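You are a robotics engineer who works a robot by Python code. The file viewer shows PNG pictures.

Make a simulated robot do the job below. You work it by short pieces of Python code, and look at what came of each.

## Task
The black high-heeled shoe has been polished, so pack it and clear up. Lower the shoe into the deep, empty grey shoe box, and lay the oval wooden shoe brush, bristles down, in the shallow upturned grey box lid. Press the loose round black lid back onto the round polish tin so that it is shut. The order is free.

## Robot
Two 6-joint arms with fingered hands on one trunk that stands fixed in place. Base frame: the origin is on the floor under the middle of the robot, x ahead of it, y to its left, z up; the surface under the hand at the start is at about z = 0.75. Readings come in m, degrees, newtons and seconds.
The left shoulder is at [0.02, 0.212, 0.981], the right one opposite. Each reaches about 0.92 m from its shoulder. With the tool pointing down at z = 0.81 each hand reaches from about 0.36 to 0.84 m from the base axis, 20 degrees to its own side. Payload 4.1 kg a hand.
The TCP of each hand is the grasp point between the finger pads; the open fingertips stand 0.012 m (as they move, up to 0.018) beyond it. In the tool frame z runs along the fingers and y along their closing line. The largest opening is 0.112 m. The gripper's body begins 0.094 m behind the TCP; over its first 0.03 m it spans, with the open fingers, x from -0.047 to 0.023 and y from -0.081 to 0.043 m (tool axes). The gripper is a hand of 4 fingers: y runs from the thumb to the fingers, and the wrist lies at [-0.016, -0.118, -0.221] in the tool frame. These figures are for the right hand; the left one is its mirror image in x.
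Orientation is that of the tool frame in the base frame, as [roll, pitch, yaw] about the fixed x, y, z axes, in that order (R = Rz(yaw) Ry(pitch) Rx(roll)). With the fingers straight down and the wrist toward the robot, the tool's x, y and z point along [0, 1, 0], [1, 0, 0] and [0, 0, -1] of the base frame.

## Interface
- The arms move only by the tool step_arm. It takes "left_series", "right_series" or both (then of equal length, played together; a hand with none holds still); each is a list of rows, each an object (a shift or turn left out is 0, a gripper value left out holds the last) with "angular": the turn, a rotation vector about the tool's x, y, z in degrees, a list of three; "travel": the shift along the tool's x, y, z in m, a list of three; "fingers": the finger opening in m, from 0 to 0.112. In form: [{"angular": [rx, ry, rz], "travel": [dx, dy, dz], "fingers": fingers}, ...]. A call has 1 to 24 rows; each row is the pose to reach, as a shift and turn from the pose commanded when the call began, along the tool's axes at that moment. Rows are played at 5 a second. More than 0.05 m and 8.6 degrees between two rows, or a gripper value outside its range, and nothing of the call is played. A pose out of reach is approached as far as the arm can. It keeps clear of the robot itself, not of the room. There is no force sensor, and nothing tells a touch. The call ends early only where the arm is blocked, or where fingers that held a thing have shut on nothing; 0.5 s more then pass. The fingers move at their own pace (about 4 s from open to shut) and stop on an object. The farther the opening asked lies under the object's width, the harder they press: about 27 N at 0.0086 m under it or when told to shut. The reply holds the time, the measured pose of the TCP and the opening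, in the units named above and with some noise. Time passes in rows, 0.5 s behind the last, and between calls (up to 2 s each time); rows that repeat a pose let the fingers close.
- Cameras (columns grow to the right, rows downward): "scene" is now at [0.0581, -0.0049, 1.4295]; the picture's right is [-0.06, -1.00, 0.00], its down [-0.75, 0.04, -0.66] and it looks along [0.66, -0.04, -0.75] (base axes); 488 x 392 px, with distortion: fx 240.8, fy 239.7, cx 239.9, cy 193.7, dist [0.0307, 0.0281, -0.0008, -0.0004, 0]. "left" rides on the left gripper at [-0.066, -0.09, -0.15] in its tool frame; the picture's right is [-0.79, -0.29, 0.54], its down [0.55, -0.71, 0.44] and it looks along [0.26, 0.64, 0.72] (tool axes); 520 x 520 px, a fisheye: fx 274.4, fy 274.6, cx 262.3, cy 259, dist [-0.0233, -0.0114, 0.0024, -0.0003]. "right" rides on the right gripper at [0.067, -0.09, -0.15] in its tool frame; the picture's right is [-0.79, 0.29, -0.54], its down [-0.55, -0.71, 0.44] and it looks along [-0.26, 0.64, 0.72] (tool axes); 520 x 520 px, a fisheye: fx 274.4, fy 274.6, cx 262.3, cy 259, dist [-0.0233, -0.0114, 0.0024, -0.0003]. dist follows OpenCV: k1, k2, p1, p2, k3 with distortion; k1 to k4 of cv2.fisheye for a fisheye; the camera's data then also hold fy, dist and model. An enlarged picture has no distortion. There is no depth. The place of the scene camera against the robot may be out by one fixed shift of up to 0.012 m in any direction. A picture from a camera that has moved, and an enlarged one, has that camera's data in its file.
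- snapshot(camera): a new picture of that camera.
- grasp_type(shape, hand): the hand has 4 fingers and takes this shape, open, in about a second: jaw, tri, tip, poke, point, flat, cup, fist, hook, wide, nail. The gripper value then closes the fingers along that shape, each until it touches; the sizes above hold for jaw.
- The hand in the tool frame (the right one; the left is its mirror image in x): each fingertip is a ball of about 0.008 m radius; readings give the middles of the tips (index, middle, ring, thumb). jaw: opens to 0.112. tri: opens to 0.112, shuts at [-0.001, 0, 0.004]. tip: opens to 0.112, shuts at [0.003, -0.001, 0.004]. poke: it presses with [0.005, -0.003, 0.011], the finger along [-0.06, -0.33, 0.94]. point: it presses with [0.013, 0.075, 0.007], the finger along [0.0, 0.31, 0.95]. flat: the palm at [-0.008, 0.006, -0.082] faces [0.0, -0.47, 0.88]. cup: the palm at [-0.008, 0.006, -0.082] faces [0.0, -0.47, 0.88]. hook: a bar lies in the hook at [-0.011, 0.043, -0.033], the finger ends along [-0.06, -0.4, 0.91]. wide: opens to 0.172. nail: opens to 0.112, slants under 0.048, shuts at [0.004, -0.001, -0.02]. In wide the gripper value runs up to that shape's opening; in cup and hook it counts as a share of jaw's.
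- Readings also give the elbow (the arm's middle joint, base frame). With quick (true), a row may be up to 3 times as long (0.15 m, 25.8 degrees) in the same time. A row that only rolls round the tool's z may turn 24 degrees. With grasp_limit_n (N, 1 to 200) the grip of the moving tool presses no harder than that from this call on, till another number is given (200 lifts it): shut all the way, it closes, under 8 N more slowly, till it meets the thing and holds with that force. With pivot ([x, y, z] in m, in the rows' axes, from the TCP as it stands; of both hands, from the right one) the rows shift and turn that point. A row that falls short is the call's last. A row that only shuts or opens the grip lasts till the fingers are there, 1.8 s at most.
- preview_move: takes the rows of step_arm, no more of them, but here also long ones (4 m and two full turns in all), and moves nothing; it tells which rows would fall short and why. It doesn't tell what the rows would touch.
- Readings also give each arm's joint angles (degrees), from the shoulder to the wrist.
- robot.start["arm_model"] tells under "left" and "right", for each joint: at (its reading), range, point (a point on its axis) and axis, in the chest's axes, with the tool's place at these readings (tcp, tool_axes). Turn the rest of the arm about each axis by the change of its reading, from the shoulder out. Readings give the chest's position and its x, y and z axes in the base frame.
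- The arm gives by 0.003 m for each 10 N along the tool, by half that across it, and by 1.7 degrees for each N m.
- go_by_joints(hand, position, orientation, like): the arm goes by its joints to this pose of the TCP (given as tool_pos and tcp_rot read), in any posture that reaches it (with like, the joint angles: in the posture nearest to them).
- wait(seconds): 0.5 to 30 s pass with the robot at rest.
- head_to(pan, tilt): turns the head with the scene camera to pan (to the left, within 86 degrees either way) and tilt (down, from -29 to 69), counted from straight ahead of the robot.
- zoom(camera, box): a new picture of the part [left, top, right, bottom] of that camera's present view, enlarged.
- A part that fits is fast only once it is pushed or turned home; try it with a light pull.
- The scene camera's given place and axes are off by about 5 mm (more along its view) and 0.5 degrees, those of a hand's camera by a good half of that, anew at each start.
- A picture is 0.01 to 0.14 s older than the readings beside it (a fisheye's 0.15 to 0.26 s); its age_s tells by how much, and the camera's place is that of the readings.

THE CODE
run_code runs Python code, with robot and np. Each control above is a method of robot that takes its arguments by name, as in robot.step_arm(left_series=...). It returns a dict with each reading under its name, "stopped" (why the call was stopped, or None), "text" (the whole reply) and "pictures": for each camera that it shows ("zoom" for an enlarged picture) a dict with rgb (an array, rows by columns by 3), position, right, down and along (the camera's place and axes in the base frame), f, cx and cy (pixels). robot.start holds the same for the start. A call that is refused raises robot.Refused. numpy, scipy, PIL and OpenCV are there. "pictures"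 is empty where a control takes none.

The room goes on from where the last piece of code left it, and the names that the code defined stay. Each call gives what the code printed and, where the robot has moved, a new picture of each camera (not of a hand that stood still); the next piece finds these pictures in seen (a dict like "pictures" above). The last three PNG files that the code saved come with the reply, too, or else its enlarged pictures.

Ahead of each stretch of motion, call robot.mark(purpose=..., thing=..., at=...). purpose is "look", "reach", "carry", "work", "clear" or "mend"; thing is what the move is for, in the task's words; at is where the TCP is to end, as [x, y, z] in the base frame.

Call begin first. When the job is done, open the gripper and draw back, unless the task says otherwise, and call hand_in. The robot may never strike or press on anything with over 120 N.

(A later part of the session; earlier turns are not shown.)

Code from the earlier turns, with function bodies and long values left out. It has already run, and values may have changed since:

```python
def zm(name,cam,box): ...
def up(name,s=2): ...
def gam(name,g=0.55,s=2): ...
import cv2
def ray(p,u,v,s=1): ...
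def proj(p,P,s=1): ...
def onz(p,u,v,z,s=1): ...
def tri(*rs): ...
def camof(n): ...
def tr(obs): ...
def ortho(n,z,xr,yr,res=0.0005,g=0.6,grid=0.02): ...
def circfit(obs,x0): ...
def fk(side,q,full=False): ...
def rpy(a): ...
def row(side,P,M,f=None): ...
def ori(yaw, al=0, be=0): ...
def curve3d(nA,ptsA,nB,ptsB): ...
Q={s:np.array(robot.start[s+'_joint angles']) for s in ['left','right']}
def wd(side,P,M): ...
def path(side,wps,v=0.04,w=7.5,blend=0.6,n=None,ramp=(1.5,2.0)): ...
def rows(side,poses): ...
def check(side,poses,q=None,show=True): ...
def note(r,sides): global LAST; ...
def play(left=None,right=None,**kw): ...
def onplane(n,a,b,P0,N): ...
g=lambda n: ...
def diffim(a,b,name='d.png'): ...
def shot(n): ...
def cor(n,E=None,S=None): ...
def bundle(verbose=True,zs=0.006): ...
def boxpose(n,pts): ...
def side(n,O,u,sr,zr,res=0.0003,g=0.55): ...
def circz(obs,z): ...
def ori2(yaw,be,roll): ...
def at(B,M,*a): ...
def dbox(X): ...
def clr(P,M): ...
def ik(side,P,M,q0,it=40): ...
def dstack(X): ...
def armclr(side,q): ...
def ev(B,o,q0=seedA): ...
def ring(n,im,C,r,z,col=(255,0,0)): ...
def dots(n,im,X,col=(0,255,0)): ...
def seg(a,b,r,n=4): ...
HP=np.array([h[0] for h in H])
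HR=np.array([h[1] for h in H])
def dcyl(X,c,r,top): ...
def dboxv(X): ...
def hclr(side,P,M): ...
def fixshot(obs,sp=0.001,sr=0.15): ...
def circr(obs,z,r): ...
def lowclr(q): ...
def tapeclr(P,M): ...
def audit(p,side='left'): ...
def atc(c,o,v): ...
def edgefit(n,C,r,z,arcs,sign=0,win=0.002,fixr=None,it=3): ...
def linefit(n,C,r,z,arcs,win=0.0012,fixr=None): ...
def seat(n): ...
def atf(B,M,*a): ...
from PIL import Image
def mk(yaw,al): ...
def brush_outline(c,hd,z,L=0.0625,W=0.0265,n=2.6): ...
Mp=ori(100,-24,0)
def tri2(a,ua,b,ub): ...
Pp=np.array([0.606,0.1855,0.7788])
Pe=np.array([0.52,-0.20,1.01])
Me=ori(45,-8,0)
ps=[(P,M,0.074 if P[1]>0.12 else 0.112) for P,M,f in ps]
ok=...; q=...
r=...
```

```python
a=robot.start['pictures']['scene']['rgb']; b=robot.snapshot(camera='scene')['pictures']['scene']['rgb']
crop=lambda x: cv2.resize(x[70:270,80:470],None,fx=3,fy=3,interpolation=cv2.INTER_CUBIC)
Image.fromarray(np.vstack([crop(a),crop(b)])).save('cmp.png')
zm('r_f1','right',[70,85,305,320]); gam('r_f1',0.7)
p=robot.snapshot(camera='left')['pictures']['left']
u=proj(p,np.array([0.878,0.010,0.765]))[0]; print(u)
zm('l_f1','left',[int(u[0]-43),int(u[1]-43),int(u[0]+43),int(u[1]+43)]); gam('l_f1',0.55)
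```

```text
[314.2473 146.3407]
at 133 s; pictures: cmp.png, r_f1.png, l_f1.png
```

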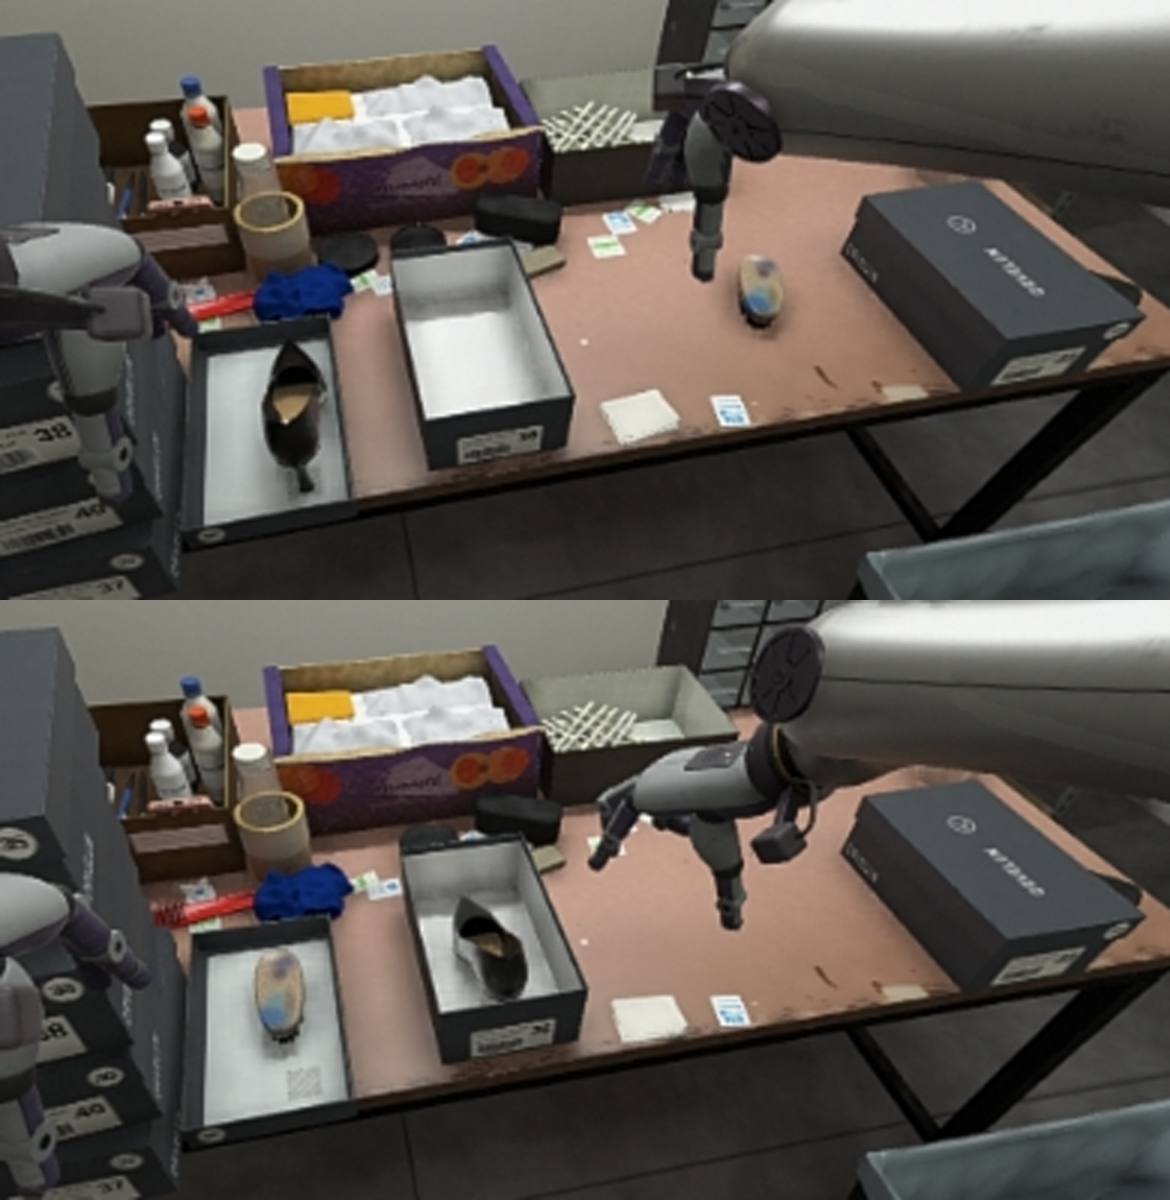

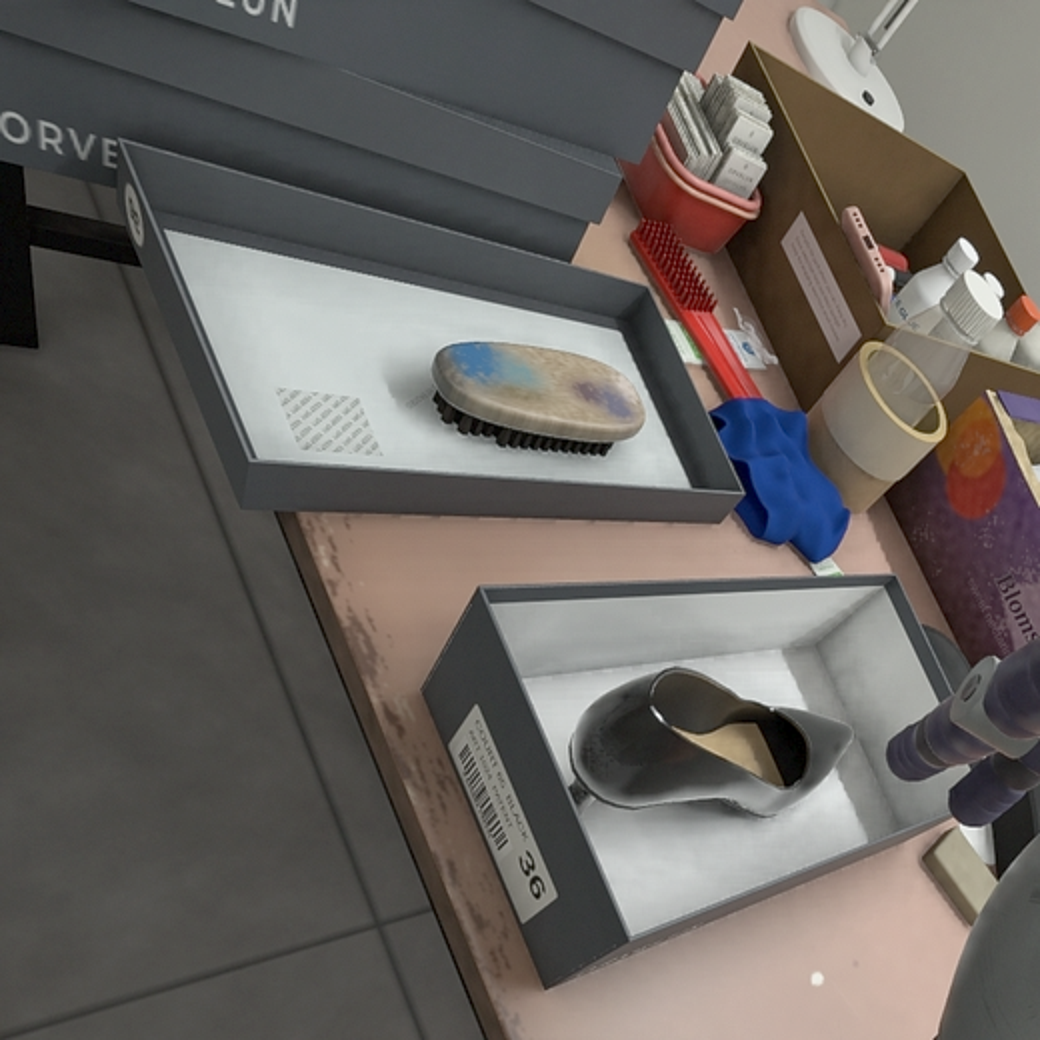

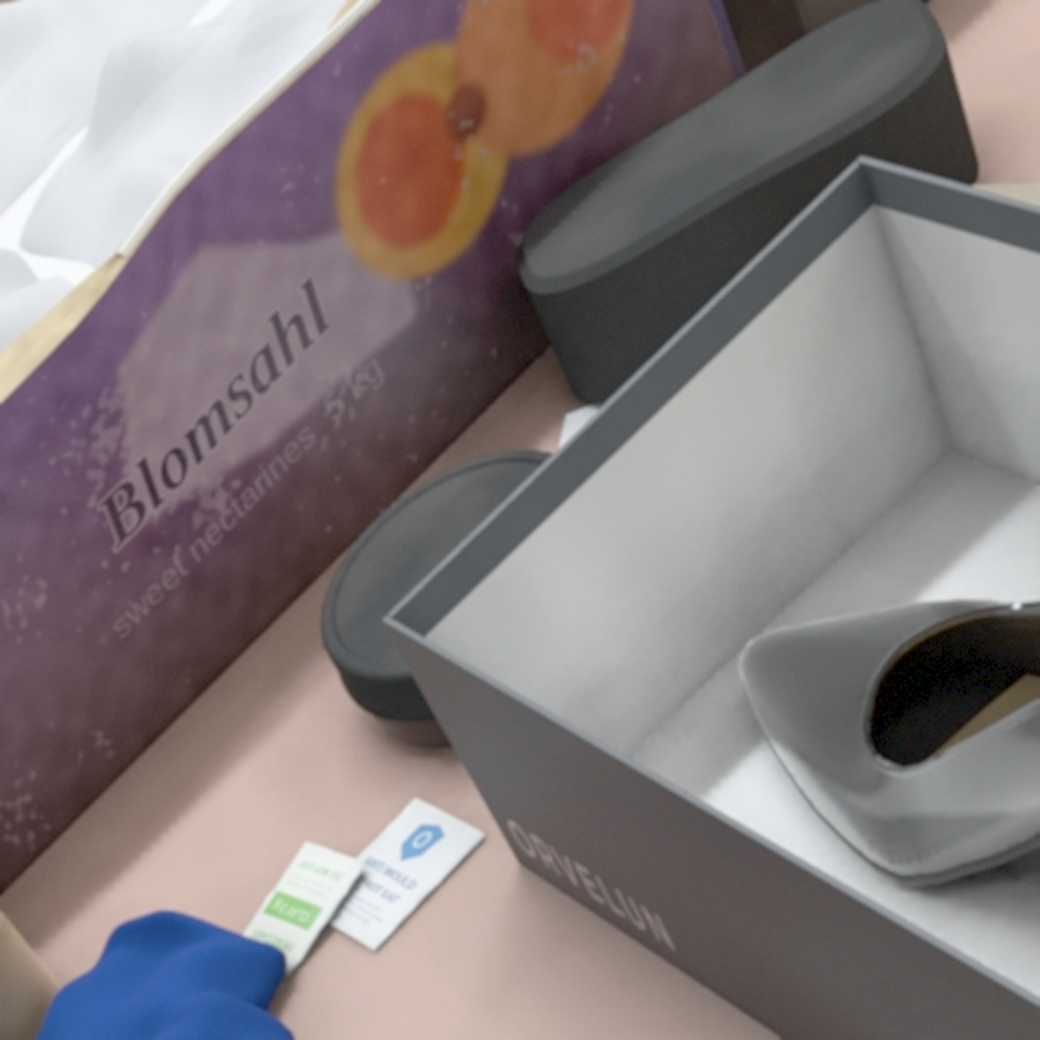

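Request:
hand_in()

```text
Handed in.
```

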